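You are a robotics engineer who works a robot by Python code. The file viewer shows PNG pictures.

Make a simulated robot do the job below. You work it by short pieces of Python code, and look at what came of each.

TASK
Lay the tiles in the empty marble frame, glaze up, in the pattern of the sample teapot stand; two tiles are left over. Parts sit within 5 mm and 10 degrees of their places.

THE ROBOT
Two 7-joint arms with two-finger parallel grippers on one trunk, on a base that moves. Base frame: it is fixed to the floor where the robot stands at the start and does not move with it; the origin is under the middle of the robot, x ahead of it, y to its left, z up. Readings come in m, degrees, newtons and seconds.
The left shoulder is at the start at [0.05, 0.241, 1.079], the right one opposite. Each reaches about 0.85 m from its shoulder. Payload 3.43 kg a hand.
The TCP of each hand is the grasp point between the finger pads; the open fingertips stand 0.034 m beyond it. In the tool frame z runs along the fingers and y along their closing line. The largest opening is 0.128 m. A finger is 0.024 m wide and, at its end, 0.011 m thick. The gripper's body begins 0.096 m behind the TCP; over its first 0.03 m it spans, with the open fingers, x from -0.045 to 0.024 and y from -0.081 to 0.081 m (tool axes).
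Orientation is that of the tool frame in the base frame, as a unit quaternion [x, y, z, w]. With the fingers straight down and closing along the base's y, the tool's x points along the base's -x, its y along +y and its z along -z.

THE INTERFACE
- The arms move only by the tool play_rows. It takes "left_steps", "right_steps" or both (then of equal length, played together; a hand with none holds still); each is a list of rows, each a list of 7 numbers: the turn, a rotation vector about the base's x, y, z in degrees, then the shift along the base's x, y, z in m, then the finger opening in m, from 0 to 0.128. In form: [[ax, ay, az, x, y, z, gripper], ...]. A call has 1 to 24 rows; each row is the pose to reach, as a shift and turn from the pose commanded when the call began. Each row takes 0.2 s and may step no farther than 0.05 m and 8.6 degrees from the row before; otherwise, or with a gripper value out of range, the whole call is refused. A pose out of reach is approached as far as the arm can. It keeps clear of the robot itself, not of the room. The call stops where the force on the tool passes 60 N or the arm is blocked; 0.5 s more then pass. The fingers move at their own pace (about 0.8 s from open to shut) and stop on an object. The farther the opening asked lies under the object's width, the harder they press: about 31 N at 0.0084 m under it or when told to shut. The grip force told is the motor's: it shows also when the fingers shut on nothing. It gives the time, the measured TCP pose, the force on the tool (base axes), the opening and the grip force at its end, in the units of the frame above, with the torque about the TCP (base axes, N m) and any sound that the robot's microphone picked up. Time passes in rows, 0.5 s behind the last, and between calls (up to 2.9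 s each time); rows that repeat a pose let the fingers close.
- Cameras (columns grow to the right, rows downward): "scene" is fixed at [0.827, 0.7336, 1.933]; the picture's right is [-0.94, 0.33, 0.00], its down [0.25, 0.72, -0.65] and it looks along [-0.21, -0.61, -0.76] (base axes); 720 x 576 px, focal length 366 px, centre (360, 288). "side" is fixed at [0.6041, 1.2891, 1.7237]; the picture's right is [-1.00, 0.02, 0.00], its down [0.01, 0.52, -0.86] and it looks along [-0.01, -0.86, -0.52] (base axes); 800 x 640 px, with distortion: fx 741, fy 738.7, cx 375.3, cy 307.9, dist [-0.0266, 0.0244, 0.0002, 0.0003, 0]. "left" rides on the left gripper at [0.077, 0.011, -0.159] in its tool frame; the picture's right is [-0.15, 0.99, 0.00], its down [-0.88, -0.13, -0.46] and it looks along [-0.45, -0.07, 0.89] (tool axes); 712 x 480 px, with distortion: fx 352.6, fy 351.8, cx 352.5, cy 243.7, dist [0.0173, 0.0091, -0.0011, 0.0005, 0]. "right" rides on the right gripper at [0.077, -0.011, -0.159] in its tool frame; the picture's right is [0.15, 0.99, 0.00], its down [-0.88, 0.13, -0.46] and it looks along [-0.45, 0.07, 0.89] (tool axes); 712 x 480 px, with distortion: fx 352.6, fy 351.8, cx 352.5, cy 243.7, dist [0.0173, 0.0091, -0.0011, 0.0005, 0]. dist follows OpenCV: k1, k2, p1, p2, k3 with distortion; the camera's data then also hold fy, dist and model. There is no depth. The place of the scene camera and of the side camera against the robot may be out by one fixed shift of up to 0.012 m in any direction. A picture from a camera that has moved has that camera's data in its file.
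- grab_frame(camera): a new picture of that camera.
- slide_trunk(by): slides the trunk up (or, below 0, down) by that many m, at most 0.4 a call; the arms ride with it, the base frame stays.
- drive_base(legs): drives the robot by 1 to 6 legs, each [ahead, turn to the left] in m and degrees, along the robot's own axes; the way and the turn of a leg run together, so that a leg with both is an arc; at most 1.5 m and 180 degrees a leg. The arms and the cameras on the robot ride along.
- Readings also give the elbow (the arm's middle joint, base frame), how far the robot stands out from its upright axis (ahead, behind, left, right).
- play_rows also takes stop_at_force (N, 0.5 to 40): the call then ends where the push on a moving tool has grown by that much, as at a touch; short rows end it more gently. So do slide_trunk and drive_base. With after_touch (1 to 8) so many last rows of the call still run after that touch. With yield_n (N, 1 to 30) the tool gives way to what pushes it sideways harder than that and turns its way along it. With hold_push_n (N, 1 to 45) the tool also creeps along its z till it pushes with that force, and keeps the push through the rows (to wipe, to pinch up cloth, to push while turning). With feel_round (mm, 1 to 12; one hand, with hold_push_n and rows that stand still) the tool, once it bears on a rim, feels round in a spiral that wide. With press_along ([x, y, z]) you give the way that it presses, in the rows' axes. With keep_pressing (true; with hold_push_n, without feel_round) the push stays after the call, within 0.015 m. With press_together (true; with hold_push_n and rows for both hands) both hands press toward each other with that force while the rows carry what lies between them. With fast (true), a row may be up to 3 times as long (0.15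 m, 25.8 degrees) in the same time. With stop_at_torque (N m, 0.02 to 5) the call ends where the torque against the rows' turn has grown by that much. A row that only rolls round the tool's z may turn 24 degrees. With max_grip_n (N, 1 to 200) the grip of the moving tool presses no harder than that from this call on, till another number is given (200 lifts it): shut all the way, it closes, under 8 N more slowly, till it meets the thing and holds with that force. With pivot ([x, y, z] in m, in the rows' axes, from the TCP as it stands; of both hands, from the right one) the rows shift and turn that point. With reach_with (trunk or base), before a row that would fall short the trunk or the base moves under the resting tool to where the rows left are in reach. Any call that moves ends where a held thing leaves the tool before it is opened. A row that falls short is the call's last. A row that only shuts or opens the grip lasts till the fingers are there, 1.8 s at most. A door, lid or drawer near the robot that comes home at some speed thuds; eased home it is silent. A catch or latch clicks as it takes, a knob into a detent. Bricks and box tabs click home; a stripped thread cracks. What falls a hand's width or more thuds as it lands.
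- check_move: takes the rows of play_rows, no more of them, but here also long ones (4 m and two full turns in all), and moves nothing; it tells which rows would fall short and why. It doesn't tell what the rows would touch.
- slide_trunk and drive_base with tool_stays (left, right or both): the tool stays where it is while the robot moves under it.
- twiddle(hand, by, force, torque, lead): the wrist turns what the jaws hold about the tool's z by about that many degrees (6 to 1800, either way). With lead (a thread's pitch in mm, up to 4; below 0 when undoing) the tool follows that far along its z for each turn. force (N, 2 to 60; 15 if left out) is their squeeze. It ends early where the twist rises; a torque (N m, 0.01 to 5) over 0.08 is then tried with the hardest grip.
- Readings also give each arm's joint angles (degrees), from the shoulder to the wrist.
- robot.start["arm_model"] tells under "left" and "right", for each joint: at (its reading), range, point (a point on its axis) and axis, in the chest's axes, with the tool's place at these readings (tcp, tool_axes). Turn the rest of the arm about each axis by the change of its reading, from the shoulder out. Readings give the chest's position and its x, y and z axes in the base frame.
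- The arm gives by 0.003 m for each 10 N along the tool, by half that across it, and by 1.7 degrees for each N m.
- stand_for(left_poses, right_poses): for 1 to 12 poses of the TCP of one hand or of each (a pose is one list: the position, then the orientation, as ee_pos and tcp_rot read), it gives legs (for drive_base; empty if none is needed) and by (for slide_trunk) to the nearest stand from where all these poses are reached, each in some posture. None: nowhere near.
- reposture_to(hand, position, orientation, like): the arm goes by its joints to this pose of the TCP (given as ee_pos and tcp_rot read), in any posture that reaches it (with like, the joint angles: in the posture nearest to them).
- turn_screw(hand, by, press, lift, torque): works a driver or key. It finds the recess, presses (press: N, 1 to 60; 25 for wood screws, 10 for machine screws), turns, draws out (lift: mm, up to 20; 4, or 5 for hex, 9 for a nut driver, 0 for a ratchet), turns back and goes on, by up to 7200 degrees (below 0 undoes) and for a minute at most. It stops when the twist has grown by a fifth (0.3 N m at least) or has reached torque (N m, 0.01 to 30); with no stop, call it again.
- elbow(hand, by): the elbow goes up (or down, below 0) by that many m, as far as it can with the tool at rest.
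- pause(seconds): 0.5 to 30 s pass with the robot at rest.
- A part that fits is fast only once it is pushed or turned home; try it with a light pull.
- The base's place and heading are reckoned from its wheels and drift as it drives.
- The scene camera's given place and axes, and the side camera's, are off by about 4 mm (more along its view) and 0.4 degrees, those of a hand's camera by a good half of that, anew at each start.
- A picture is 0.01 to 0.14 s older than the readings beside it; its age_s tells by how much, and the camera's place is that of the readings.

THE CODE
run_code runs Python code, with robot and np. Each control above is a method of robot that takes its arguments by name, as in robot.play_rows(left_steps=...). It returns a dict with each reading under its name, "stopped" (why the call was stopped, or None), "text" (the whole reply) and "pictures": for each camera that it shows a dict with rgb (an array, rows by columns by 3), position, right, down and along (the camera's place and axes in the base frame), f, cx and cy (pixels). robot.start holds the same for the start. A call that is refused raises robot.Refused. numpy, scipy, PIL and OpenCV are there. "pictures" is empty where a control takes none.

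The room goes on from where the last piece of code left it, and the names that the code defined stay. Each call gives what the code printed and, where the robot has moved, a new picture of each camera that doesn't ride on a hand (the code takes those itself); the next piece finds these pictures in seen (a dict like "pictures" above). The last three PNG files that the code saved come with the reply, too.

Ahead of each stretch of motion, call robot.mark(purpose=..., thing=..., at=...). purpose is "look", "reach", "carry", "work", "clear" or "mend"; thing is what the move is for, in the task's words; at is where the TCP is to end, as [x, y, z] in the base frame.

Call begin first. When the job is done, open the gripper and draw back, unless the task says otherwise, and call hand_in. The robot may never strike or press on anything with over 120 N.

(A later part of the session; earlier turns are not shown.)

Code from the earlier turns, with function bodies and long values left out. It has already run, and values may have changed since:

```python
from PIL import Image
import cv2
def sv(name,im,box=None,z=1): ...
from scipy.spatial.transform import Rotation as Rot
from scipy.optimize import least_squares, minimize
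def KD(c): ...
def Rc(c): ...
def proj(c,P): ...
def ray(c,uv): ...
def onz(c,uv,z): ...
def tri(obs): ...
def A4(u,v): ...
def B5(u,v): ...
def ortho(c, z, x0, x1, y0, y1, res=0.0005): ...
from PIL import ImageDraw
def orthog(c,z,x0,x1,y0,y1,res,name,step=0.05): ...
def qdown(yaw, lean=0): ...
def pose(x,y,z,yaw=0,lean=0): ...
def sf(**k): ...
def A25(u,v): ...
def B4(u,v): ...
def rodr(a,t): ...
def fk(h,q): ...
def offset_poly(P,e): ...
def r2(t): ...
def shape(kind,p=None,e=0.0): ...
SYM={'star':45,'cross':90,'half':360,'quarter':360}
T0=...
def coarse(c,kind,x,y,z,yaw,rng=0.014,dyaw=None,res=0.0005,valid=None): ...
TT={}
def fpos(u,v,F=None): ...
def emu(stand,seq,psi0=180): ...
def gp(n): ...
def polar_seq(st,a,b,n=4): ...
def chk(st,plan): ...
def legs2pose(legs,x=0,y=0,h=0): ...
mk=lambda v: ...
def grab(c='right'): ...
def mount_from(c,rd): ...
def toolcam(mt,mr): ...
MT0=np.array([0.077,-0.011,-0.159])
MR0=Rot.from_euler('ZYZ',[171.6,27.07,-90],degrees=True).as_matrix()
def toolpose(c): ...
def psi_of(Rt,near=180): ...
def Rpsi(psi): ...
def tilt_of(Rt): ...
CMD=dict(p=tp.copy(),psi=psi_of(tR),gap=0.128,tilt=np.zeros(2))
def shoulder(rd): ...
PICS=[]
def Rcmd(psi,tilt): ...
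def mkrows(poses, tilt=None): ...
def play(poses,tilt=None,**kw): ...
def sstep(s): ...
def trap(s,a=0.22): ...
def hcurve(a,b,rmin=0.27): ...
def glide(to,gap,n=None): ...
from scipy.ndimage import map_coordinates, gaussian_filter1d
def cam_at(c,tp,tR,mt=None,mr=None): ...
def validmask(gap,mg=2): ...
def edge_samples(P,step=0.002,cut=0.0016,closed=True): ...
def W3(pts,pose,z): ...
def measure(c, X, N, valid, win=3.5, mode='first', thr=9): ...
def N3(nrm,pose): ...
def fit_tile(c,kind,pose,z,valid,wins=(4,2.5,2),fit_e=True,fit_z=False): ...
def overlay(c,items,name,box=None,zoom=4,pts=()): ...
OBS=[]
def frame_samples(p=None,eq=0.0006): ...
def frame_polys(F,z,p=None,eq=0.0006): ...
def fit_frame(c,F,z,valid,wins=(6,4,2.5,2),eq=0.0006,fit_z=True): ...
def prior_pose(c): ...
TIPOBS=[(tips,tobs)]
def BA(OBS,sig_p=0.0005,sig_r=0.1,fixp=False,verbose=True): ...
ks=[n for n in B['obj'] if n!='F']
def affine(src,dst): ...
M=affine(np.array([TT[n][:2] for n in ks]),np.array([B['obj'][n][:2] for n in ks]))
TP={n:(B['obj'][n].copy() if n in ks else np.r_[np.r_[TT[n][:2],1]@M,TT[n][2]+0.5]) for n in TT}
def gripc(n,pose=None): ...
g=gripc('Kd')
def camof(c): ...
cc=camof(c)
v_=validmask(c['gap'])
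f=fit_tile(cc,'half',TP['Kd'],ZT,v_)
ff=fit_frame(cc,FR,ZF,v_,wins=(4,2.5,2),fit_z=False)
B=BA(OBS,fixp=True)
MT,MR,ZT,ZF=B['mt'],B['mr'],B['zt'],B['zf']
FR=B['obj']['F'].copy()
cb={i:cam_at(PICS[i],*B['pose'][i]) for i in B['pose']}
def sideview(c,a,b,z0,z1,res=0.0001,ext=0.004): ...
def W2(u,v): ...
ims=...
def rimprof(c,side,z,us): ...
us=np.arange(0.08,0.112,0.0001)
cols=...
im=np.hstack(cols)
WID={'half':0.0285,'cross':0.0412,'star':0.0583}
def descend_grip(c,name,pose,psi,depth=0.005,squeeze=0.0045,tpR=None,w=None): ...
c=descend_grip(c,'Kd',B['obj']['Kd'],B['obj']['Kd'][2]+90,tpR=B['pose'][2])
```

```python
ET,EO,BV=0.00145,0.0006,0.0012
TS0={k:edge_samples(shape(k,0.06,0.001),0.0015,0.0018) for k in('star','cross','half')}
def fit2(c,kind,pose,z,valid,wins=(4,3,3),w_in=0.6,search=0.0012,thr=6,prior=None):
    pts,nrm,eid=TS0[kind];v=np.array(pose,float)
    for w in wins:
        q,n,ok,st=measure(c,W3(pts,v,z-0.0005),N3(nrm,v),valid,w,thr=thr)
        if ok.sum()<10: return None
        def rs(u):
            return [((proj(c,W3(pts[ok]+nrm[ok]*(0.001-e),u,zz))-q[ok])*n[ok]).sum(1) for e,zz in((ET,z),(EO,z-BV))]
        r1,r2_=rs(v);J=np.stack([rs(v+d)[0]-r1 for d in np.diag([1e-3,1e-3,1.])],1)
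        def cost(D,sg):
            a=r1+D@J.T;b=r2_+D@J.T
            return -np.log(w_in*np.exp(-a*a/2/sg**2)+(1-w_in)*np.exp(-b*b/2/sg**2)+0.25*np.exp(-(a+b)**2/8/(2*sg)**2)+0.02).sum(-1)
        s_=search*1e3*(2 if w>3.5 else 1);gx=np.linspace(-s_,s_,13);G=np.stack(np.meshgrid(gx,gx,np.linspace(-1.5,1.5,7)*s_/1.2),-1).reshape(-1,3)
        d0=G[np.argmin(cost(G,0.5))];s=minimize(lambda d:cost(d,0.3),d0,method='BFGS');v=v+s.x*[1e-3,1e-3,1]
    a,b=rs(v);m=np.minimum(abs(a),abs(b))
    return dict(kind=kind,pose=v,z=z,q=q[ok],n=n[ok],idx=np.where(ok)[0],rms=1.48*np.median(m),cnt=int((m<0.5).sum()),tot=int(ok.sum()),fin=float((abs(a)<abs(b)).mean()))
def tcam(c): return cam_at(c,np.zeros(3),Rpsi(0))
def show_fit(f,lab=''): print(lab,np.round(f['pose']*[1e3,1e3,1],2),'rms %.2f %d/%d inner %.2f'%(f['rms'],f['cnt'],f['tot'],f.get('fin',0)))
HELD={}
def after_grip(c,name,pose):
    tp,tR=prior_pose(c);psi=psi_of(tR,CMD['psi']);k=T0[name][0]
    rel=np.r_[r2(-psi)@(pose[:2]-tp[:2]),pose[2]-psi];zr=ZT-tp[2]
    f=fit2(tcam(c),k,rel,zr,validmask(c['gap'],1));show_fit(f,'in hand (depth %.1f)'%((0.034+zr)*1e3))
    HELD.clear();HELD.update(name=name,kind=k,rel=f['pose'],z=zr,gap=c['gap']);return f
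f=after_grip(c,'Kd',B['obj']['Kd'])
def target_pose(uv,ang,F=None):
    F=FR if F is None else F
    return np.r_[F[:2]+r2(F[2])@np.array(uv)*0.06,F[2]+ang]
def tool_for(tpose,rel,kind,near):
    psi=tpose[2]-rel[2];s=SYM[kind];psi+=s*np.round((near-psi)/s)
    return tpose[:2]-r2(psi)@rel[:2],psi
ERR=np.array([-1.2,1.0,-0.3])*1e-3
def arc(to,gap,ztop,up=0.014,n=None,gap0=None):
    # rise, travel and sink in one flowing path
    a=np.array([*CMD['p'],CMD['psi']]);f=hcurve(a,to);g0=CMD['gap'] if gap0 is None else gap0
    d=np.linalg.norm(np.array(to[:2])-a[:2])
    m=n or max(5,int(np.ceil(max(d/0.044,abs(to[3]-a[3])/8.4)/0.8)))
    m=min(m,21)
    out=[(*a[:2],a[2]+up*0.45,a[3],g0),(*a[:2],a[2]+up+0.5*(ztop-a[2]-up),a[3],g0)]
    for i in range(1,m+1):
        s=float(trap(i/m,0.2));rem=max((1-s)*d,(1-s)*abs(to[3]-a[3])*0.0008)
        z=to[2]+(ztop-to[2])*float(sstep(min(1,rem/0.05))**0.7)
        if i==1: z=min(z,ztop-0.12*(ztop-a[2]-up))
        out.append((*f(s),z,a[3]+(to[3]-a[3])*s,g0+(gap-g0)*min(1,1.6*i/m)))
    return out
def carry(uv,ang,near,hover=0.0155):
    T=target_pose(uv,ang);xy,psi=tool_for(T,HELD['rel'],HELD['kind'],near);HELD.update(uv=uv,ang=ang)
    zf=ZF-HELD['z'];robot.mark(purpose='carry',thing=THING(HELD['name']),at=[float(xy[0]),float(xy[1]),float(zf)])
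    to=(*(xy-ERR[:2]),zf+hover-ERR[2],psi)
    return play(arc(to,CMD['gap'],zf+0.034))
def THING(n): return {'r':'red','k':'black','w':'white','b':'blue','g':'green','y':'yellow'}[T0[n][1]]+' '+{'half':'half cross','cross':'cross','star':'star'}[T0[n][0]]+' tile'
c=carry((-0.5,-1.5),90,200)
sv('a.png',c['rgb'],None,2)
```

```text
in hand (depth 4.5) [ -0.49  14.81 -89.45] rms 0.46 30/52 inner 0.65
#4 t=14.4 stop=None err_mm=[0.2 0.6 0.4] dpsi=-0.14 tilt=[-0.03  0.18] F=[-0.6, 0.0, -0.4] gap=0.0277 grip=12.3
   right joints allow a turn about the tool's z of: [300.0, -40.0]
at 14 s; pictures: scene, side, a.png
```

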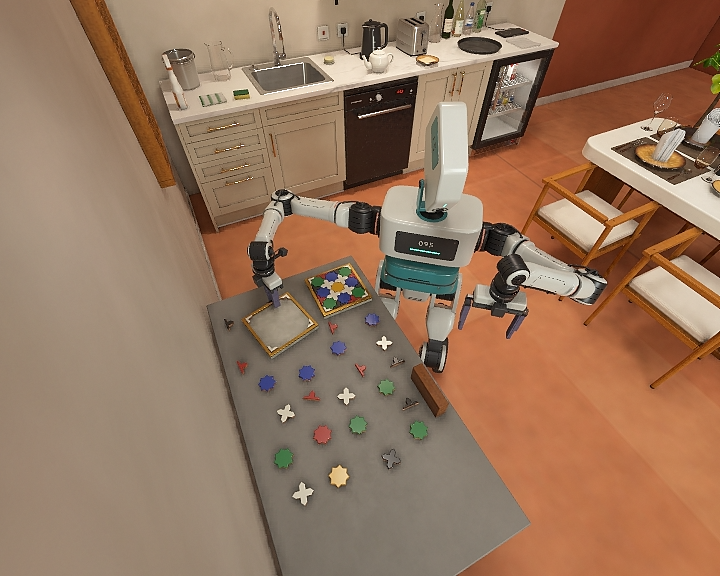

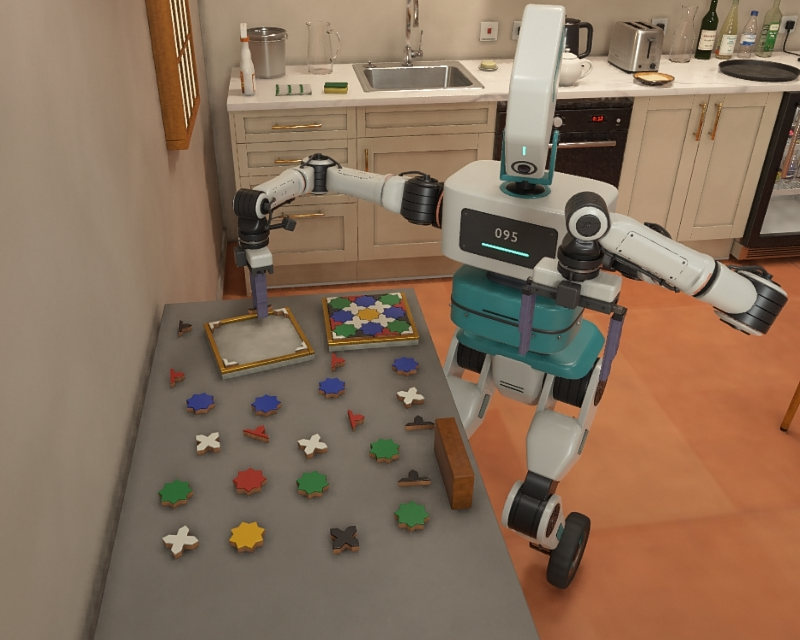

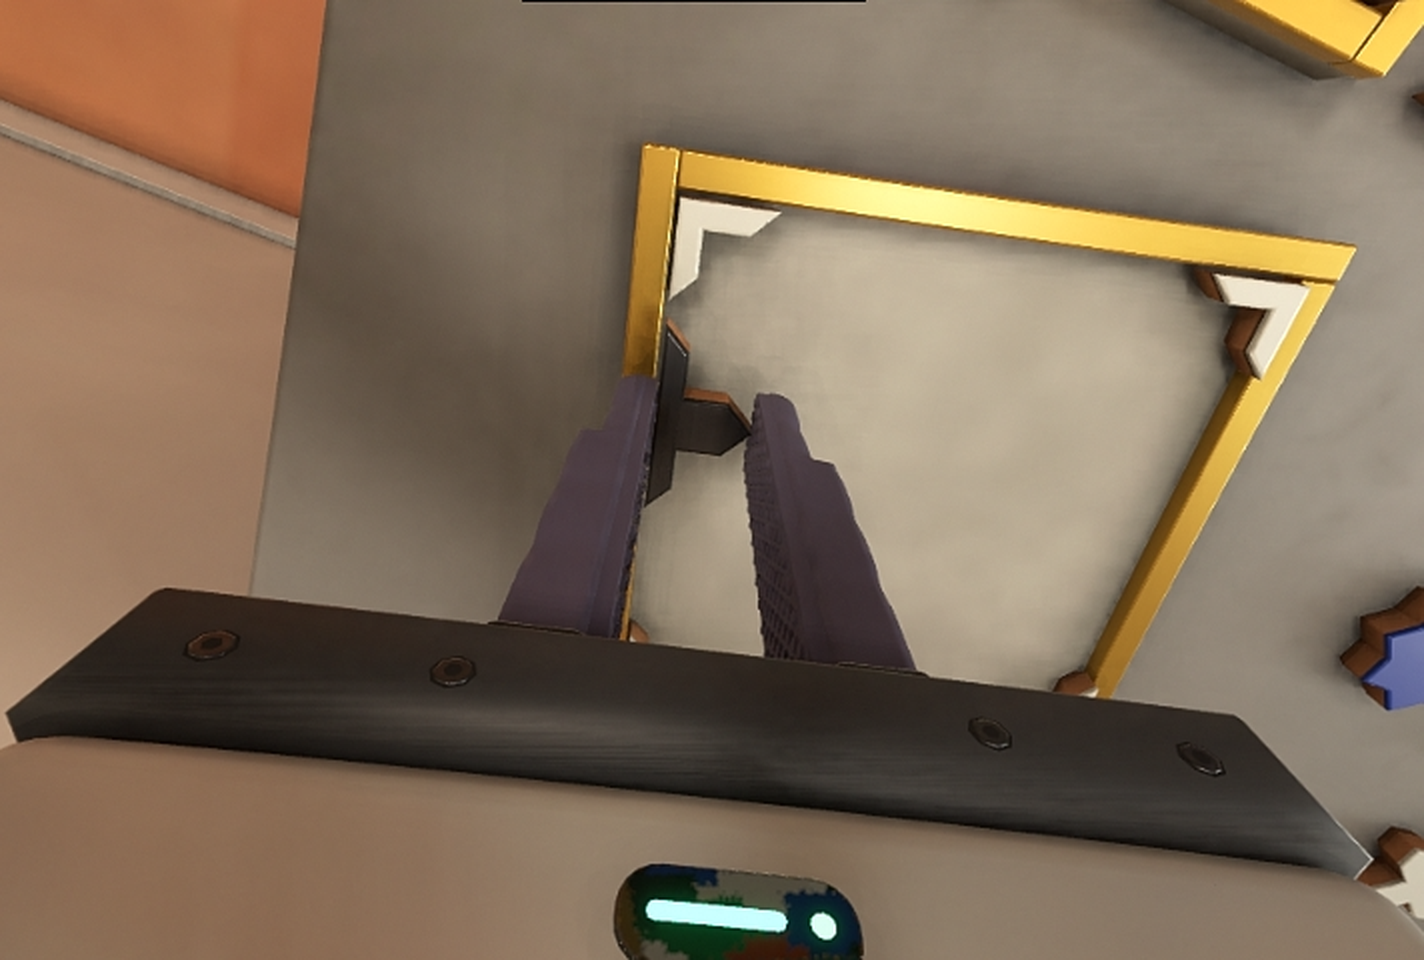

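```python
RIM=dict(i=0.0908,o=0.1010,dz=0.0058)
def feat_corners():
    a,b,e=edge_samples(shape('quarter',0.06,0.001),0.0015,0.0018);P=[];N=[]
    for k in range(4):
        A=r2(90*k);P.append((a-0.09)@A.T);N.append(b@A.T)
    return np.vstack(P),np.vstack(N)
FC=feat_corners()
def feat_rim(camxy,F):
    cl=r2(-F[2])@(camxy-F[:2]);P=[];N=[];K=[]
    for k in range(4):
        A=r2(90*k);cu=(A.T@cl)[0]
        if cu<RIM['o']-0.012:
            for t in np.arange(-0.094,0.095,0.005): P.append(A@[RIM['o'],t]);N.append(A@[1,0]);K.append(0)
    return np.array(P),np.array(N),np.array(K)
def heldmask(c,valid):
    if not HELD: return valid
    m=valid.copy();tc=tcam(c);P=shape(HELD['kind'],None,-0.0008)
    A=proj(tc,W3(P,HELD['rel'],HELD['z']));Bt=proj(tc,W3(P,HELD['rel'],HELD['z']-0.012))
    I=lambda x:np.round(np.array(x)*8).astype(np.int32)
    cv2.fillPoly(m,[I(A)],0,shift=3);cv2.fillPoly(m,[I(Bt)],0,shift=3)
    for k in range(len(P)): cv2.fillConvexPoly(m,cv2.convexHull(I([A[k-1],A[k],Bt[k],Bt[k-1]])),0,shift=3)
    return m
def localize(c,valid,F=None,wins=(6,4,3,3),use_rim=True,sz=0.4,st_=0.08,sxy=5.0,verbose=True):
    F=FR if F is None else F
    tp0,tR0=prior_pose(c);v=np.zeros(6)
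    mk=lambda v:(tp0+v[:3]*1e-3,Rot.from_rotvec(v[3:],degrees=True).as_matrix()@tR0)
    sg=np.array([sxy,sxy,sz,st_,st_,1.0])
    for w in wins:
        cam=cam_at(c,*mk(v));pts,nrm=FC
        q,n,ok,s1=measure(cam,W3(pts,F,ZF-0.0005),N3(nrm,F),valid,w,thr=14)
        X1=W3(pts+nrm*(0.001-ET),F,ZF)[ok];X2=W3(pts+nrm*(0.001-EO),F,ZF-BV)[ok];q=q[ok];n=n[ok];nc=len(q)
        if use_rim:
            rp,rn,_=feat_rim(cam['position'][:2],F);Xr=W3(rp,F,ZF-RIM['dz'])
            q2,n2,ok2,_=measure(cam,Xr,N3(rn,F),valid,w,mode='max',thr=10)
            X1=np.vstack([X1,Xr[ok2]]);X2=np.vstack([X2,Xr[ok2]]);q=np.vstack([q,q2[ok2]]);n=np.vstack([n,n2[ok2]])
        wt=np.r_[np.full(nc,0.3),np.full(len(q)-nc,0.12)]
        def rs(v):
            cm=cam_at(c,*mk(v));return [((proj(cm,X)-q)*n).sum(1) for X in(X1,X2)]
        a0,b0=rs(v);J=np.stack([(rs(v+d*0.1)[0]-a0)*10 for d in np.eye(6)],1)
        def cost(D,s):
            a=a0+D@J.T;b=b0+D@J.T
            return -(wt*np.log(0.5*np.exp(-a*a/2/s**2)+0.5*np.exp(-b*b/2/s**2)+0.25*np.exp(-(a+b)**2/8/(2*s)**2)+0.02)).sum(-1)+0.5*(((v+D)/sg)**2).sum(-1)
        gx=np.linspace(-1,1,13)*w*0.45;G=np.stack(np.meshgrid(gx,gx,[0],[0],[0],np.linspace(-1,1,7)*w*0.1),-1).reshape(-1,6)
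        d0=G[np.argmin(cost(G,0.8 if w>4.5 else 0.5))];v=v+minimize(lambda d:cost(d,0.9 if w>4.5 else 0.33),d0,method='BFGS').x
    a,b=rs(v);m=np.minimum(abs(a),abs(b))
    if verbose: print('loc',np.round(v,2),'corner rms %.2f %d/%d'%(1.48*np.median(m[:nc]) if nc else 0,(m[:nc]<0.5).sum(),nc),'rim med %.2f rms %.2f n %d'%(np.median(a[nc:]),1.48*np.median(m[nc:]),len(m)-nc) if len(m)>nc else '')
    c['loc']=mk(v);c['locq']=q;c['locr']=(a,b,nc)
    return mk(v)
vv=validmask(c['gap'],1)
fh=fit2(tcam(c),'half',HELD['rel'],HELD['z'],vv);show_fit(fh,'held')
vh=heldmask(c,validmask(c['gap']))
for i in range(5):
    print(i);l=localize(PICS[i],vh if i==4 else validmask(PICS[i]['gap']),use_rim=False);l=localize(PICS[i],vh if i==4 else validmask(PICS[i]['gap']))
cam=cam_at(c,*l)
overlay(cam,frame_polys(FR,ZF,None,ET)+frame_polys(FR,ZF-BV,None,EO),'a.png',box=(300,60,420,180),zoom=9,pts=[c['locq']])
overlay(cam,frame_polys(FR,ZF,None,ET)+frame_polys(FR,ZF-BV,None,EO),'b.png',box=(580,100,700,220),zoom=9,pts=[c['locq']])
overlay(tcam(c),[W3(shape('half',None,ET),fh['pose'],HELD['z']),W3(shape('half',None,EO),fh['pose'],HELD['z']-0.012)],'c.png',box=(300,145,400,265),zoom=9,pts=[fh['q']])
```

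```text
held [ -0.77  14.55 -89.35] rms 0.41 36/55 inner 0.33
0
loc [-0.28  0.21 -0.06 -0.01  0.04  0.06] corner rms 0.12 103/114 
loc [-0.67  0.17  0.03  0.01 -0.03  0.06] corner rms 0.16 103/115 rim med 0.61 rms 0.90 n 21
1
loc [-0.46 -0.27 -0.85 -0.01 -0.01  0.  ] corner rms 0.33 90/112 
loc [-0.63 -0.38 -0.38  0.02 -0.09 -0.02] corner rms 0.34 84/112 rim med 0.26 rms 0.41 n 62
2
loc [ 0.09 -0.03 -0.76 -0.07  0.03  0.04] corner rms 0.22 85/95 
loc [ 0.06 -0.12 -0.71 -0.02  0.02  0.02] corner rms 0.27 83/95 rim med 1.33 rms 1.96 n 26
3
loc [-0.35 -1.09 -0.54 -0.05  0.03  0.08] corner rms 0.22 80/88 
loc [-0.36 -1.14 -0.48 -0.01  0.01  0.07] corner rms 0.20 79/88 rim med 1.52 rms 2.25 n 23
4
loc [-0.46  0.05 -1.08 -0.11 -0.08  0.07] corner rms 0.27 90/108 
loc [-0.52 -0.01 -0.28 -0.   -0.05  0.09] corner rms 0.31 86/108 rim med 0.15 rms 0.26 n 44
at 14 s; pictures: a.png, b.png, c.png
```

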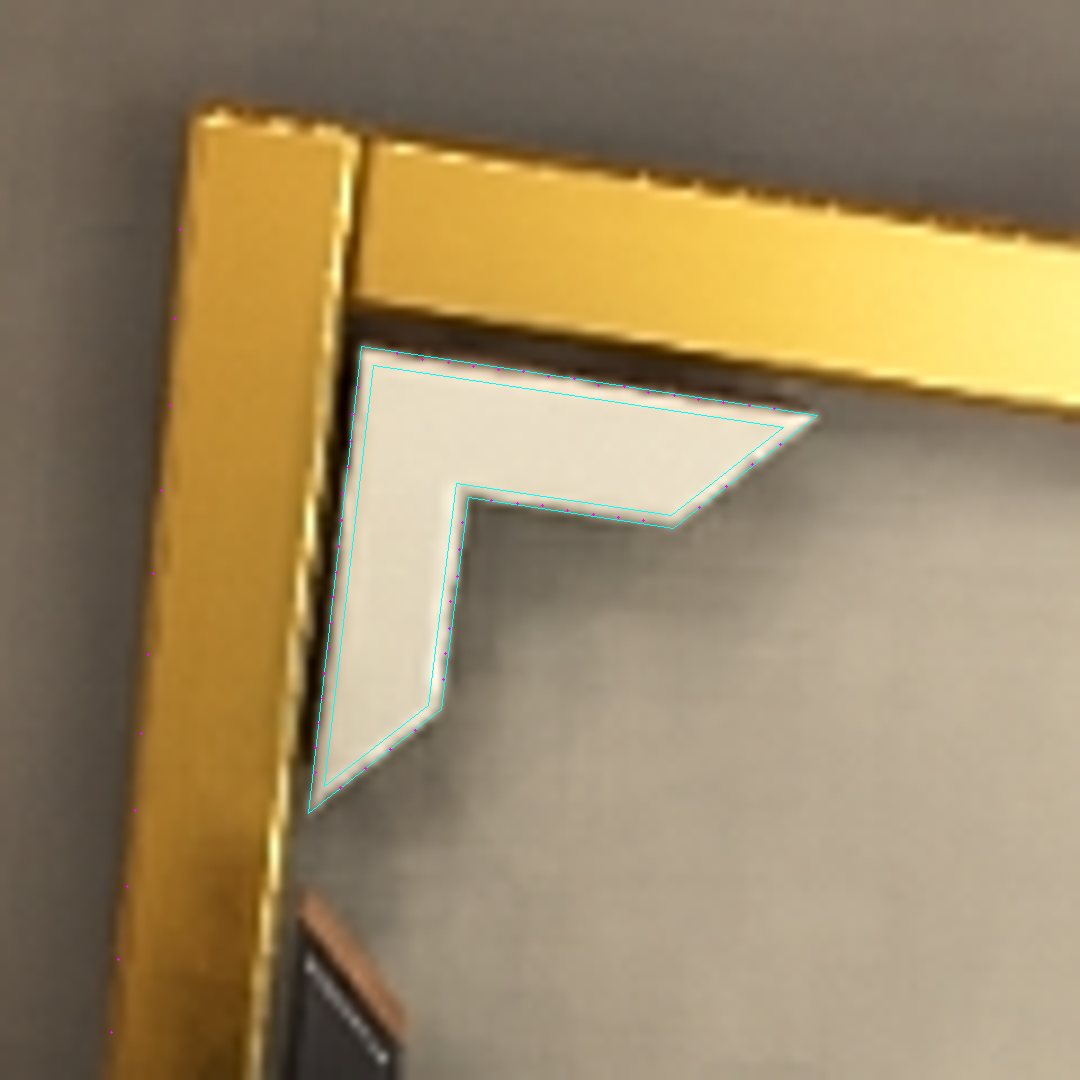

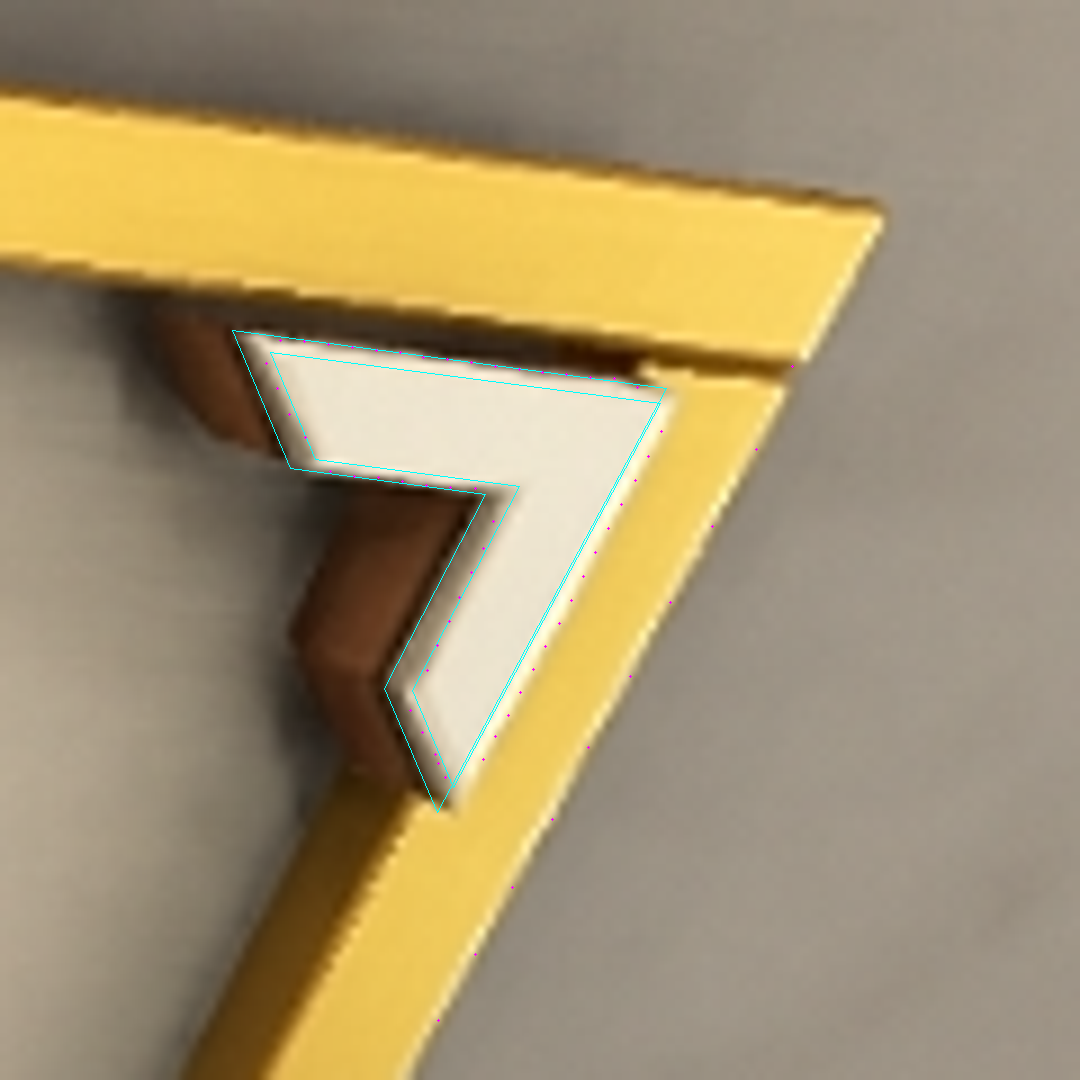

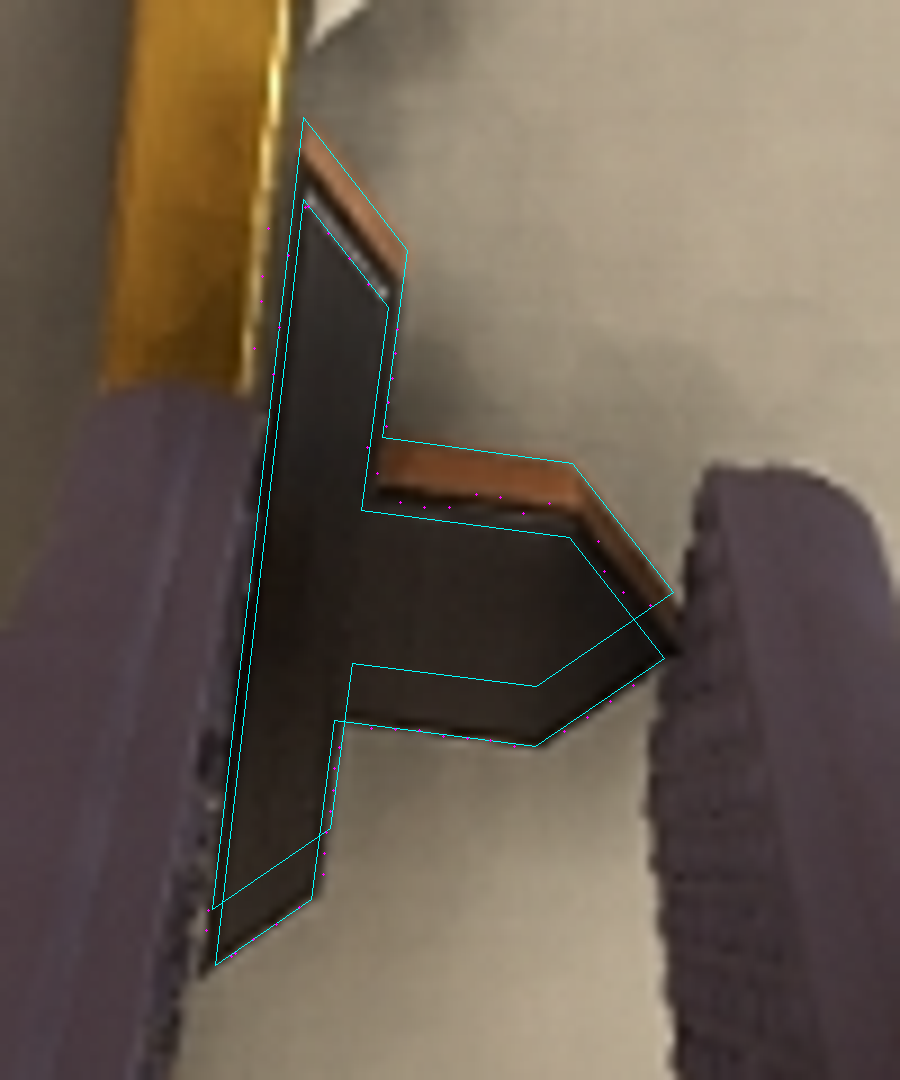

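```python
GEO=dict(eo=0.0006,bv=0.0008,T=0.012,ro=0.1010,rdz=0.0058)
TS0['quarter']=edge_samples(shape('quarter',0.06,0.001),0.0015,0.0018)
def silh(cam,kind,pose,z,m,val=1,e=None,sc_=1,T=None):
    P=shape(kind,None,GEO['eo'] if e is None else e)
    A=proj(cam,W3(P,pose,z-GEO['bv']));Bt=proj(cam,W3(P,pose,z-(T or GEO['T'])))
    I=lambda x:np.round(((np.array(x)+.5)*sc_-.5)*8).astype(np.int32)
    cv2.fillPoly(m,[I(A)],val,shift=3);cv2.fillPoly(m,[I(Bt)],val,shift=3)
    for k in range(len(P)): cv2.fillConvexPoly(m,cv2.convexHull(I([A[k-1],A[k],Bt[k],Bt[k-1]])),val,shift=3)
    return m
def corner_poses(F): return [np.r_[F[:2]+r2(F[2]+90*k)@[-0.09,-0.09],F[2]+90*k] for k in range(4)]
def peaks(c,X,N,valid,win,thr):
    u=proj(c,X);Tn=np.c_[-N[:,1],N[:,0],np.zeros(len(N))]
    t=proj(c,X+Tn*1e-3)-u;t/=np.linalg.norm(t,axis=1)[:,None]
    n=np.c_[t[:,1],-t[:,0]];n*=np.sign(((proj(c,X+N*1e-3)-u)*n).sum(1))[:,None]
    ss=np.arange(-win-1,win+1.01,0.25);im=c['rgb'].astype(np.float32);prof=0
    for k in(-1,0,1):
        G=(u[:,None]+n[:,None]*ss[None,:,None]+t[:,None]*k).astype(np.float32);prof=prof+cv2.remap(im,G[...,0],G[...,1],cv2.INTER_CUBIC)/3
    G=(u[:,None]+n[:,None]*ss[None,:,None]).astype(np.float32);V=cv2.remap(valid,G[...,0],G[...,1],cv2.INTER_NEAREST,borderValue=0)
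    g=np.linalg.norm(gaussian_filter1d(prof,1.3,axis=1,order=1,mode='nearest'),axis=2)*4;mid=len(ss)//2;out=[]
    for i in range(len(u)):
        gi=g[i];l=[]
        if V[i,mid-5:mid+6].all():
            for j in np.where((gi[4:-4]>=gi[3:-5])&(gi[4:-4]>gi[5:-3])&(gi[4:-4]>thr)&(V[i,4:-4]>0))[0]+4:
                l.append((ss[j]+0.125*(gi[j-1]-gi[j+1])/(gi[j-1]-2*gi[j]+gi[j+1]),gi[j]))
        out.append(l)
    return u,n,out
def outline_meas(cam,kind,pose,z,valid,win=2.0,thr=10,noB=None):
    pts,nrm,eid=TS0[kind];P=pts+nrm*(0.001-GEO['eo']);X=W3(P,pose,z-GEO['bv']);N=N3(nrm,pose)
    tn=((cam['position']-X)[:,:2]*N[:,:2]).sum(1)/(cam['position'][2]-z)
    isB=tn>0.0;X[isB,2]=z-GEO['T']
    u,n,pk=peaks(cam,X,N,valid,win,thr)
    m=silh(cam,kind,pose,z,np.zeros((960,1424),np.uint8),sc_=2)
    def inside(m,U,s): U=np.round((U+.5)*s-.5).astype(int);return m[np.clip(U[:,1],0,m.shape[0]-1),np.clip(U[:,0],0,m.shape[1]-1)]>0
    free=~inside(m,u+n*1.5,2)&~inside(m,u+n*3,2)&((tn<0.02)|(tn>0.13))
    if noB is not None: free&=~(isB&(noB(X)))
    q=u.copy();ok=np.zeros(len(u),bool)
    for i,l in enumerate(pk):
        if l and free[i]:
            mx=max(b for a,b in l);l=[a for a,b in l if b>0.4*mx];q[i]=u[i]+n[i]*(l[-1] if not isB[i] else min(l,key=abs));ok[i]=True
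    return dict(kind=kind,P0=pts[ok],N0=nrm[ok],isB=isB[ok],q=q[ok],n=n[ok])
def outline_X(f,pose,z,G=None,de=0):
    G=G or GEO;X=W3(f['P0']+f['N0']*(0.001-G['eo']+de),pose,z-G['bv']);X[f['isB'],2]=z-G['T'];return X
def rim_meas(cam,F,valid,win=2.5):
    cl=r2(-F[2])@(cam['position'][:2]-F[:2]);P=[];N=[]
    for k in range(4):
        A=r2(90*k)
        if (A.T@cl)[0]<GEO['ro']-0.005:
            for t in np.arange(-0.094,0.095,0.004): P.append(A@[0,t]);N.append(A@[1,0])
    P=np.array(P);N=np.array(N);u,n,pk=peaks(cam,W3(P+N*GEO['ro'],F,ZF-GEO['rdz']),N3(N,F),valid,win,10)
    q=u.copy();ok=np.zeros(len(u),bool)
    for i,l in enumerate(pk):
        if l: mx=max(b for a,b in l);q[i]=u[i]+n[i]*[a for a,b in l if b>0.5*mx][-1];ok[i]=True
    return dict(kind='rim',P0=P[ok],N0=N[ok],q=q[ok],n=n[ok])
def over_rim(F):
    return lambda X:(np.abs((X[:,:2]-F[:2])@r2(F[2])).max(1)>0.0875)
def frame_obs(i,cam,valid):
    o=[]
    for k,cp in enumerate(corner_poses(FR)):
        f=outline_meas(cam,'quarter',cp,ZF,valid,2.5,14,over_rim(FR))
        if len(f['q'])>3: o.append(dict(f,pic=i,name='F',corner=k,col='w'))
    f=rim_meas(cam,FR,valid)
    if len(f['q'])>3: o.append(dict(f,pic=i,name='F',col='rim'))
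    return o
O2=[]
VM={i:(vh if i==4 else validmask(PICS[i]['gap'])) for i in range(5)}
for i in range(5): O2+=frame_obs(i,cam_at(PICS[i],*PICS[i]['loc']),VM[i])
OBJ={k:v.copy() for k,v in B['obj'].items()}
for f in OBS:
    if f['kind']!='frame' and f['name'] not in('Kd',):
        O2.append(dict(outline_meas(cb[f['pic']],f['kind'],OBJ[f['name']],ZT,VM[f['pic']],2.0),pic=f['pic'],name=f['name'],col=T0[f['name']][1]))
def BA2(O,verbose=True):
    pics=sorted({f['pic'] for f in O});names=sorted({f['name'] for f in O});pp={i:prior_pose(PICS[i]) for i in pics}
    ip={i:18+6*k for k,i in enumerate(pics)};b=18+6*len(pics);io={n:b+3*k for k,n in enumerate(names)};nv=b+3*len(names)
    ci={'w':13,'r':14,'b':15,'g':16,'k':17,'y':16}
    def unpack(v):
        G=dict(eo=0.0006+v[8]*1e-3,bv=0.0008,T=0.012+v[9]*1e-3,ro=0.101+v[10]*1e-3,rdz=0.0058+v[11]*1e-3)
        return MT0+v[:3]*1e-3,Rot.from_rotvec(v[3:6],degrees=True).as_matrix()@MR0,0.8095+v[6]*1e-3,0.8245+v[7]*1e-3,G
    def poses(v,i): d=v[ip[i]:ip[i]+6];return pp[i][0]+d[:3]*1e-3,Rot.from_rotvec(d[3:],degrees=True).as_matrix()@pp[i][1]
    def raw(v):
        mt,mr,zt,zf,G=unpack(v);out=[];cs={i:cam_at(PICS[i],*poses(v,i),mt,mr) for i in pics}
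        for f in O:
            po=OBJ[f['name']]+v[io[f['name']]:io[f['name']]+3]*[1e-3,1e-3,1];bias=0
            if f['kind']=='rim': X=W3(f['P0']+f['N0']*G['ro'],po,zf-G['rdz'])
            else:
                X=outline_X(f,corner_poses(po)[f['corner']],zf,G) if 'corner' in f else outline_X(f,po,zt,G)
                bias=np.where(f['isB'],v[12],v[ci[f['col']]])
            out.append(((proj(cs[f['pic']],X)-f['q'])*f['n']).sum(1)+bias)
        return out
    def res(v):
        mt,mr,zt,zf,G=unpack(v);rr=np.concatenate(raw(v))/0.3
        pr=[np.sign(rr)*np.sqrt(2*np.log1p(rr**2/2))*0.45,v[:3]/2.5,v[3:6]/0.25,v[8:12]/[0.3,0.3,1,1],v[12:18]/0.2]+[np.r_[v[ip[i]:ip[i]+3]/0.38,v[ip[i]+3:ip[i]+6]/0.07] for i in pics]
        for X,U in TIPOBS: pr.append(((proj(toolcam(mt,mr),X)-U)/0.7).ravel())
        return np.concatenate(pr)
    s=least_squares(res,np.zeros(nv),method='lm');v=s.x;sd_=np.sqrt(np.diag(np.linalg.inv(s.jac.T@s.jac)));mt,mr,zt,zf,G=unpack(v)
    if verbose:
        print('mount',np.round(v[:6],2),'+-',np.round(sd_[:6],2));print('zt %.4f zf %.4f'%(zt,zf),{k:round(x*1e3,2) for k,x in G.items()},'bias px',np.round(v[12:18],2),'sd',np.round(sd_[6:12],2))
        for i in pics: print(' pic',i,np.round(v[ip[i]:ip[i]+6],2))
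        print([(f['pic'],f['name']+str(f.get('corner','')),len(a),round(1.48*float(np.median(abs(a))),2)) for f,a in zip(O,raw(v))][-26:])
    return dict(mt=mt,mr=mr,zt=zt,zf=zf,G=G,bias=v[12:18],obj={n:OBJ[n]+v[io[n]:io[n]+3]*[1e-3,1e-3,1] for n in names},pose={i:poses(v,i) for i in pics})
B2=BA2(O2);print(B2['obj']['F'])
```

```text
mount [-0.31  0.85 -1.14  0.1   0.01 -0.16] +- [0.38 0.3  0.58 0.06 0.07 0.08]
zt 0.8117 zf 0.8257 {'eo': np.float64(0.8), 'bv': 0.8, 'T': np.float64(13.04), 'ro': np.float64(100.8), 'rdz': np.float64(6.77)} bias px [-0.21  0.11  0.09  0.07  0.26  0.  ] sd [0.82 0.64 0.06 0.17 0.13 0.2 ]
 pic 0 [ 0.26  0.01  0.12 -0.01 -0.03  0.  ]
 pic 1 [-0.22 -0.16 -0.18 -0.04  0.02 -0.02]
 pic 2 [ 0.06  0.25  0.25  0.03 -0.01 -0.  ]
 pic 3 [ 0.14 -0.28 -0.05  0.01 -0.02  0.02]
 pic 4 [-0.23  0.19 -0.14  0.01  0.02  0.01]
[(1, 'F2', 4, 0.2), (1, 'F3', 26, 0.32), (1, 'F', 80, 0.15), (2, 'F0', 24, 0.07), (2, 'F1', 29, 0.17), (2, 'F', 33, 0.13), (3, 'F0', 18, 0.17), (3, 'F1', 29, 0.19), (3, 'F', 29, 0.14), (4, 'F0', 38, 0.18), (4, 'F1', 4, 0.37), (4, 'F2', 4, 1.01), (4, 'F3', 28, 0.19), (4, 'F', 56, 0.14), (0, 'Ra', 79, 0.2), (0, 'Rb', 74, 0.16), (0, 'Ba', 84, 0.62), (0, 'Bb', 82, 0.16), (0, 'Bc', 69, 0.18), (0, 'Wa', 68, 0.14), (0, 'Ga', 92, 0.25), (0, 'Wb', 53, 0.16), (1, 'Ra', 77, 0.16), (1, 'Bb', 81, 0.21), (1, 'Bc', 86, 0.22), (1, 'Rc', 73, 0.23)]
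[ 0.8546 -0.068  21.5677]
at 14 s; pictures: none, as the robot has not moved
```

```python
def adopt(B2):
    global MT,MR,ZT,ZF,FR,BIAS
    MT,MR,ZT,ZF=B2['mt'],B2['mr'],B2['zt'],B2['zf'];GEO.update(B2['G']);FR=B2['obj']['F'].copy()
    b=B2['bias'];BIAS=dict(B=b[0],w=b[1],r=b[2],b=b[3],g=b[4],y=b[4],k=b[5])
    for n,v in B2['obj'].items():
        OBJ[n]=v.copy()
        if n!='F': TP[n]=v.copy()
adopt(B2)
def robust(rr,s=0.3): rr=rr/s;return np.sign(rr)*np.sqrt(2*np.log1p(rr**2/2))
def fit3(cam,kind,col,pose,z,valid,wins=(3,2,2),noB=None,sz=0.0,noBall=False):
    v=np.r_[pose,z].astype(float)
    for w in wins:
        f=outline_meas(cam,kind,v[:3],v[3],valid,w,8,noB)
        if len(f['q'])<8: return None
        bias=np.where(f['isB'],BIAS['B'],BIAS[col]);up=lambda d:v+d*[1e-3,1e-3,1,1e-3*(sz>0)]
        raw=lambda d:((proj(cam,outline_X(f,up(d)[:3],up(d)[3]))-f['q'])*f['n']).sum(1)+bias
        s=least_squares(lambda d:np.r_[robust(raw(d),0.6 if w>2.5 else 0.3)*0.45,(up(d)[3]-z)*1e3/(sz or 1),d[3]*1e-3,d[:3]*0.05],np.zeros(4));rr=raw(s.x);v=up(s.x)
    sd_=np.sqrt(np.diag(np.linalg.inv(s.jac.T@s.jac)))
    return dict(f,pose=v[:3],z=v[3],rms=1.48*np.median(abs(rr)),cnt=int((abs(rr)<0.6).sum()),tot=len(rr),sd=sd_[:3])
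def show_fit(f,lab=''): print(lab,np.round(f['pose']*[1e3,1e3,1],2),'z %.1f rms %.2f %d/%d'%(f['z']*1e3,f['rms'],f['cnt'],f['tot']),'sd',np.round(f.get('sd',0),2))
PLACED={}
def others_mask(cam,valid,skip=None,grow=-0.0002):
    m=valid.copy()
    for n,d in PLACED.items():
        if n!=skip: silh(cam,d['kind'],wpose(d['pose']),ZF,m,0,e=GEO['eo'],T=0.001)
    return m
def wpose(fp): return np.r_[FR[:2]+r2(FR[2])@fp[:2],FR[2]+fp[2]]
def fpose(wp): return np.r_[r2(-FR[2])@(wp[:2]-FR[:2]),wp[2]-FR[2]]
def hiddenB(cam,skip=None):
    m=np.zeros((480,712),np.uint8)
    for n,d in PLACED.items():
        if n!=skip: silh(cam,d['kind'],wpose(d['pose']),ZF,m,1,e=-0.0012)
    orim=over_rim(FR)
    def f(X):
        U=np.round(proj(cam,X)).astype(int);h=m[np.clip(U[:,1],0,479),np.clip(U[:,0],0,711)]>0
        s=(ZF-0.005-X[:,2])/(cam['position'][2]-X[:,2]);Y=X+(cam['position']-X)*s[:,None]
        return h|orim(X)|orim(Y)
    return f
def localize(c,valid,wins=(6,4,2.5,2),sz=0.38,st_=0.07,sxy=6.0,verbose=True,init=None):
    tp0,tR0=prior_pose(c);v=np.zeros(6) if init is None else np.array(init,float)
    mk=lambda v:(tp0+v[:3]*1e-3,Rot.from_rotvec(v[3:],degrees=True).as_matrix()@tR0);sg=np.array([sxy,sxy,sz,st_,st_,1.0])
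    for w in wins:
        cam=cam_at(c,*mk(v));X=[];q=[];n=[];bs=[];hb=hiddenB(cam)
        for cp in corner_poses(FR):
            f=outline_meas(cam,'quarter',cp,ZF,valid,w,14,hb);X.append(outline_X(f,cp,ZF));q.append(f['q']);n.append(f['n']);bs.append(np.where(f['isB'],BIAS['B'],BIAS['w']))
        nc=sum(map(len,q));f=rim_meas(cam,FR,valid,w);X.append(W3(f['P0']+f['N0']*GEO['ro'],FR,ZF-GEO['rdz']));q.append(f['q']);n.append(f['n']);bs.append(np.zeros(len(f['q'])))
        X=np.vstack(X);q=np.vstack(q);n=np.vstack(n);bs=np.concatenate(bs);wt=np.r_[np.full(nc,0.45),np.full(len(q)-nc,0.35)]
        raw=lambda v:((proj(cam_at(c,*mk(v)),X)-q)*n).sum(1)+bs
        s=least_squares(lambda v:np.r_[robust(raw(v),1.2 if w>4.5 else 0.6 if w>3 else 0.3)*wt,v/sg],v);v=s.x
    rr=abs(raw(v));sd_=np.sqrt(np.diag(np.linalg.inv(s.jac.T@s.jac)))
    if verbose: print('loc',np.round(v,2),'corner %.2f %d/%d rim %.2f %d'%(1.48*np.median(rr[:nc]) if nc else 0,(rr[:nc]<0.6).sum(),nc,1.48*np.median(rr[nc:]) if len(rr)>nc else 0,len(rr)-nc),'sd',np.round(sd_[[0,1,2,5]],2))
    c['loc']=mk(v);c['locq']=q;c['locsd']=sd_;c['locok']=(rr<0.6).sum()
    return mk(v)
def heldmask(c,valid): return silh(tcam(c),HELD['kind'],HELD['rel'],HELD['z'],valid.copy(),0,e=-0.0003) if HELD else valid
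HELD['z']=ZT-B2['pose'][3][0][2];print('depth',HELD['z']+0.034)
def held_fit(c,lab='held',**k):
    f=fit3(tcam(c),HELD['kind'],T0[HELD['name']][1],HELD['rel'],HELD['z'],validmask(c['gap'],1),**k);show_fit(f,lab);return f
f=held_fit(PICS[3]);f=held_fit(c,sz=1.0);f=held_fit(c);HELD['rel']=f['pose']
def held_world(tp,tR):
    M=tR@Rpsi(0).T;q=tp+M@np.r_[HELD['rel'][:2],HELD['z']-0.008]
    return np.r_[q[:2],psi_of(tR,CMD['psi'])+HELD['rel'][2]],q[2]+0.008
def offset(c,goal=None):
    tp,tR=localize(c,heldmask(c,validmask(c['gap'])));hw,hz=held_world(tp,tR)
    T=target_pose(HELD['uv'],HELD['ang']) if goal is None else wpose(goal);s=SYM[HELD['kind']]
    d=np.r_[T[:2]-hw[:2],ZF-hz];da=(T[2]-hw[2]+s/2)%s-s/2
    print('to go mm',np.round(d*1e3,2),'deg %.2f'%da,'(frame axes',np.round(r2(-FR[2])@d[:2]*1e3,2),')')
    return d,da,hw,tp
d,da,hw,tp=offset(c)
overlay(tcam(c),[W3(shape('half',None,GEO['eo']),f['pose'],HELD['z']-z_) for z_ in(GEO['bv'],GEO['T'])],'c.png',box=(300,145,400,265),zoom=8,pts=[f['q']])
```

```text
depth 0.006730236056747246
held [ -0.02  14.86 -90.84] z -27.3 rms 0.53 31/51 sd [0.14 0.13 0.37]
held [ -0.29  15.38 -86.44] z -27.2 rms 0.52 31/47 sd [0.36 0.14 0.35]
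held [ -0.33  15.37 -86.44] z -27.3 rms 0.56 30/47 sd [0.16 0.13 0.36]
loc [-0.22  0.16 -0.09  0.    0.01 -0.  ] corner 0.13 64/72 rim 0.16 56 sd [0.12 0.11 0.19 0.08]
to go mm [ -0.21   0.47 -16.95] deg -2.88 (frame axes [-0.03  0.52] )
at 14 s; pictures: c.png
```

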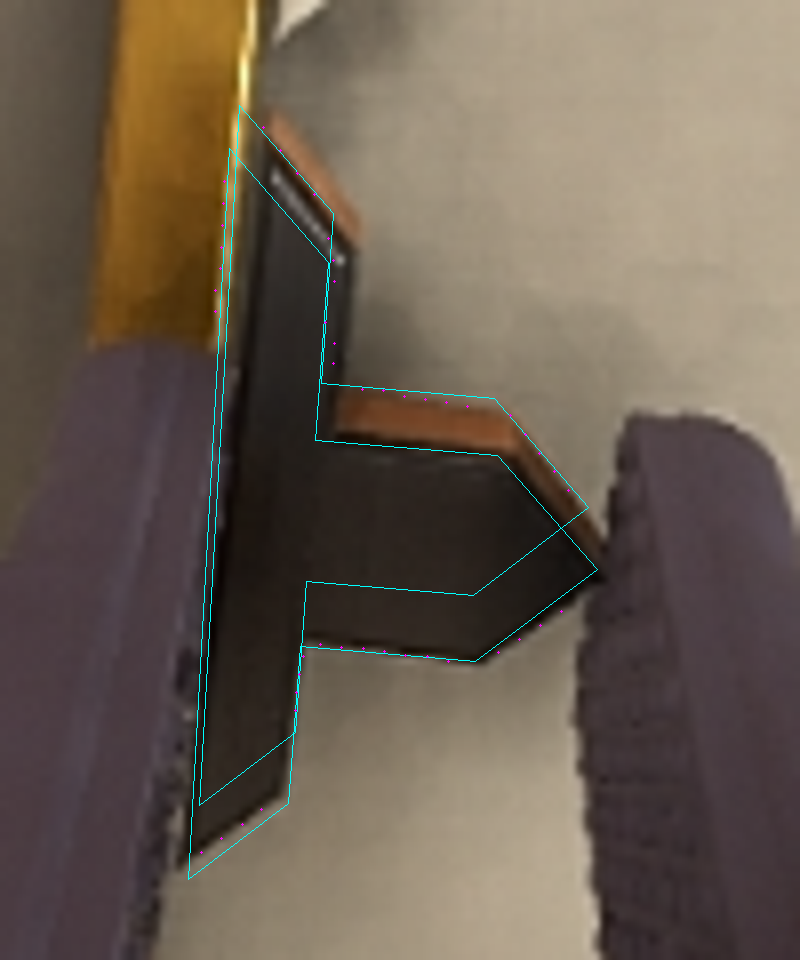

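```python
def outline_all(cam,kind,pose,z,valid,win,thr=7,noB=None):
    pts,nrm,eid=TS0[kind];P=pts+nrm*(0.001-GEO['eo']);X=W3(P,pose,z-GEO['bv']);N=N3(nrm,pose)
    tn=((cam['position']-X)[:,:2]*N[:,:2]).sum(1)/(cam['position'][2]-z)
    isB=tn>0.0;X[isB,2]=z-GEO['T']
    u,n,pk=peaks(cam,X,N,valid,win,thr)
    m=silh(cam,kind,pose,z,np.zeros((960,1424),np.uint8),sc_=2)
    def inside(m,U,s): U=np.round((U+.5)*s-.5).astype(int);return m[np.clip(U[:,1],0,m.shape[0]-1),np.clip(U[:,0],0,m.shape[1]-1)]>0
    ok=~inside(m,u+n*1.5,2)&~inside(m,u+n*3,2)&np.array([len(l)>0 for l in pk])
    if noB is not None: ok&=~(isB&noB(X))
    Pk=np.zeros((len(u),6));Wk=np.zeros((len(u),6))
    for i,l in enumerate(pk):
        for j,(a,b) in enumerate(sorted(l,key=lambda x:-x[1])[:6]): Pk[i,j]=a;Wk[i,j]=b
    return dict(kind=kind,P0=pts[ok],N0=nrm[ok],isB=isB[ok],u=u[ok],n=n[ok],Pk=Pk[ok],Wk=Wk[ok])
def fit3(cams,kind,col,pose,z,valids,rng=(1.5,1.5,2.0),noB=None,prior=None):
    if isinstance(cams,dict): cams=[cams];valids=[valids]
    v=np.array(pose,float);U=np.array([1e-3,1e-3,1])
    for it in range(2):
        Js=[];Ps=[];Ws=[];Q=[]
        for cam,valid in zip(cams,valids):
            f=outline_all(cam,kind,v,z,valid,(max(rng[0],rng[1])*2+2) if it==0 else 2.5,7,noB)
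            if len(f['u'])==0: continue
            g=lambda p_:((proj(cam,outline_X(f,p_,z))-f['u'])*f['n']).sum(1)
            Js.append(np.stack([g(v+d*U) for d in np.eye(3)],1));Ps.append(f['Pk']-np.where(f['isB'],BIAS['B'],BIAS[col])[:,None]);Ws.append(f['Wk']);Q.append(f)
        if not Js: return None
        J=np.vstack(Js);Pk=np.vstack(Ps);Wk=np.vstack(Ws);W=np.minimum(1,Wk/35.)
        if len(J)<8: return None
        def cost(D,s):
            D=np.asarray(D);rr=(D@J.T)[...,None]-Pk
            cst=-0.3*np.log(0.04+(W*np.exp(-rr*rr/2/s/s)).max(-1)).sum(-1)
            if prior is not None: cst=cst+0.5*((((v-prior[0])/U+D)/prior[1])**2).sum(-1)
            return cst
        d0=np.zeros(3)
        if it==0:
            G=np.stack(np.meshgrid(*[np.linspace(-a,a,int(min(31,max(5,2*a/b+1)))) for a,b in zip(rng,(0.25,0.25,0.5))]),-1).reshape(-1,3)
            cs=np.concatenate([cost(G[i:i+1500],0.55) for i in range(0,len(G),1500)]);d0=G[np.argmin(cs)]
        d=minimize(lambda d:cost(d,0.42),d0,method='Nelder-Mead',options=dict(initial_simplex=d0+np.vstack([np.zeros(3),np.eye(3)*0.15]),xatol=0.005,fatol=1e-3)).x
        v=v+d*U
    rr=np.where(Wk>0,abs((J@d)[:,None]-Pk),9).min(1);inl=rr<0.6
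    sd_=np.sqrt(np.diag(np.linalg.inv(J[inl].T@J[inl]*0.3/0.42**2+1e-3*np.eye(3))))
    f=Q[-1];k=np.where(f['Wk']>0,abs((Js[-1]@d)[:,None]-Ps[-1]),9).argmin(1)
    return dict(kind=kind,pose=v,z=z,q=f['u']+f['n']*f['Pk'][np.arange(len(k)),k][:,None],rms=1.48*np.median(rr),cnt=int(inl.sum()),tot=len(rr),sd=sd_)
def held_fit(cs,lab='held',**k):
    if isinstance(cs,dict): cs=[cs]
    f=fit3([tcam(c) for c in cs],HELD['kind'],T0[HELD['name']][1],HELD['rel'],HELD['z'],[validmask(c['gap'],1) for c in cs],**k);show_fit(f,lab);return f
HELD['rel']=np.array([0,0.0148,-90.])
f=held_fit(PICS[3]);f=held_fit(c);f=held_fit([PICS[3],c]);HELD['rel']=f['pose']
d,da,hw,tp=offset(c)
def held_overlay(c,f,zoom=6):
    return overlay(tcam(c),[W3(shape(HELD['kind'],None,GEO['eo']),f['pose'],HELD['z']-z_) for z_ in(GEO['bv'],GEO['T'])],None,box=(280,140,420,270),zoom=zoom,pts=[f['q']])
held_overlay(c,f,7).save('c.png')
```

```text
held [  0.41  14.64 -89.94] z -27.3 rms 0.38 42/51 sd [0.12 0.1  0.28]
held [  0.39  14.68 -89.89] z -27.3 rms 0.28 51/51 sd [0.11 0.09 0.26]
held [  0.4   14.66 -89.92] z -27.3 rms 0.31 93/102 sd [0.08 0.06 0.19]
loc [-0.22  0.16 -0.09  0.    0.01 -0.  ] corner 0.13 64/72 rim 0.16 56 sd [0.12 0.11 0.19 0.08]
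to go mm [  0.72   0.06 -16.95] deg 0.60 (frame axes [ 0.69 -0.21] )
at 14 s; pictures: c.png
```

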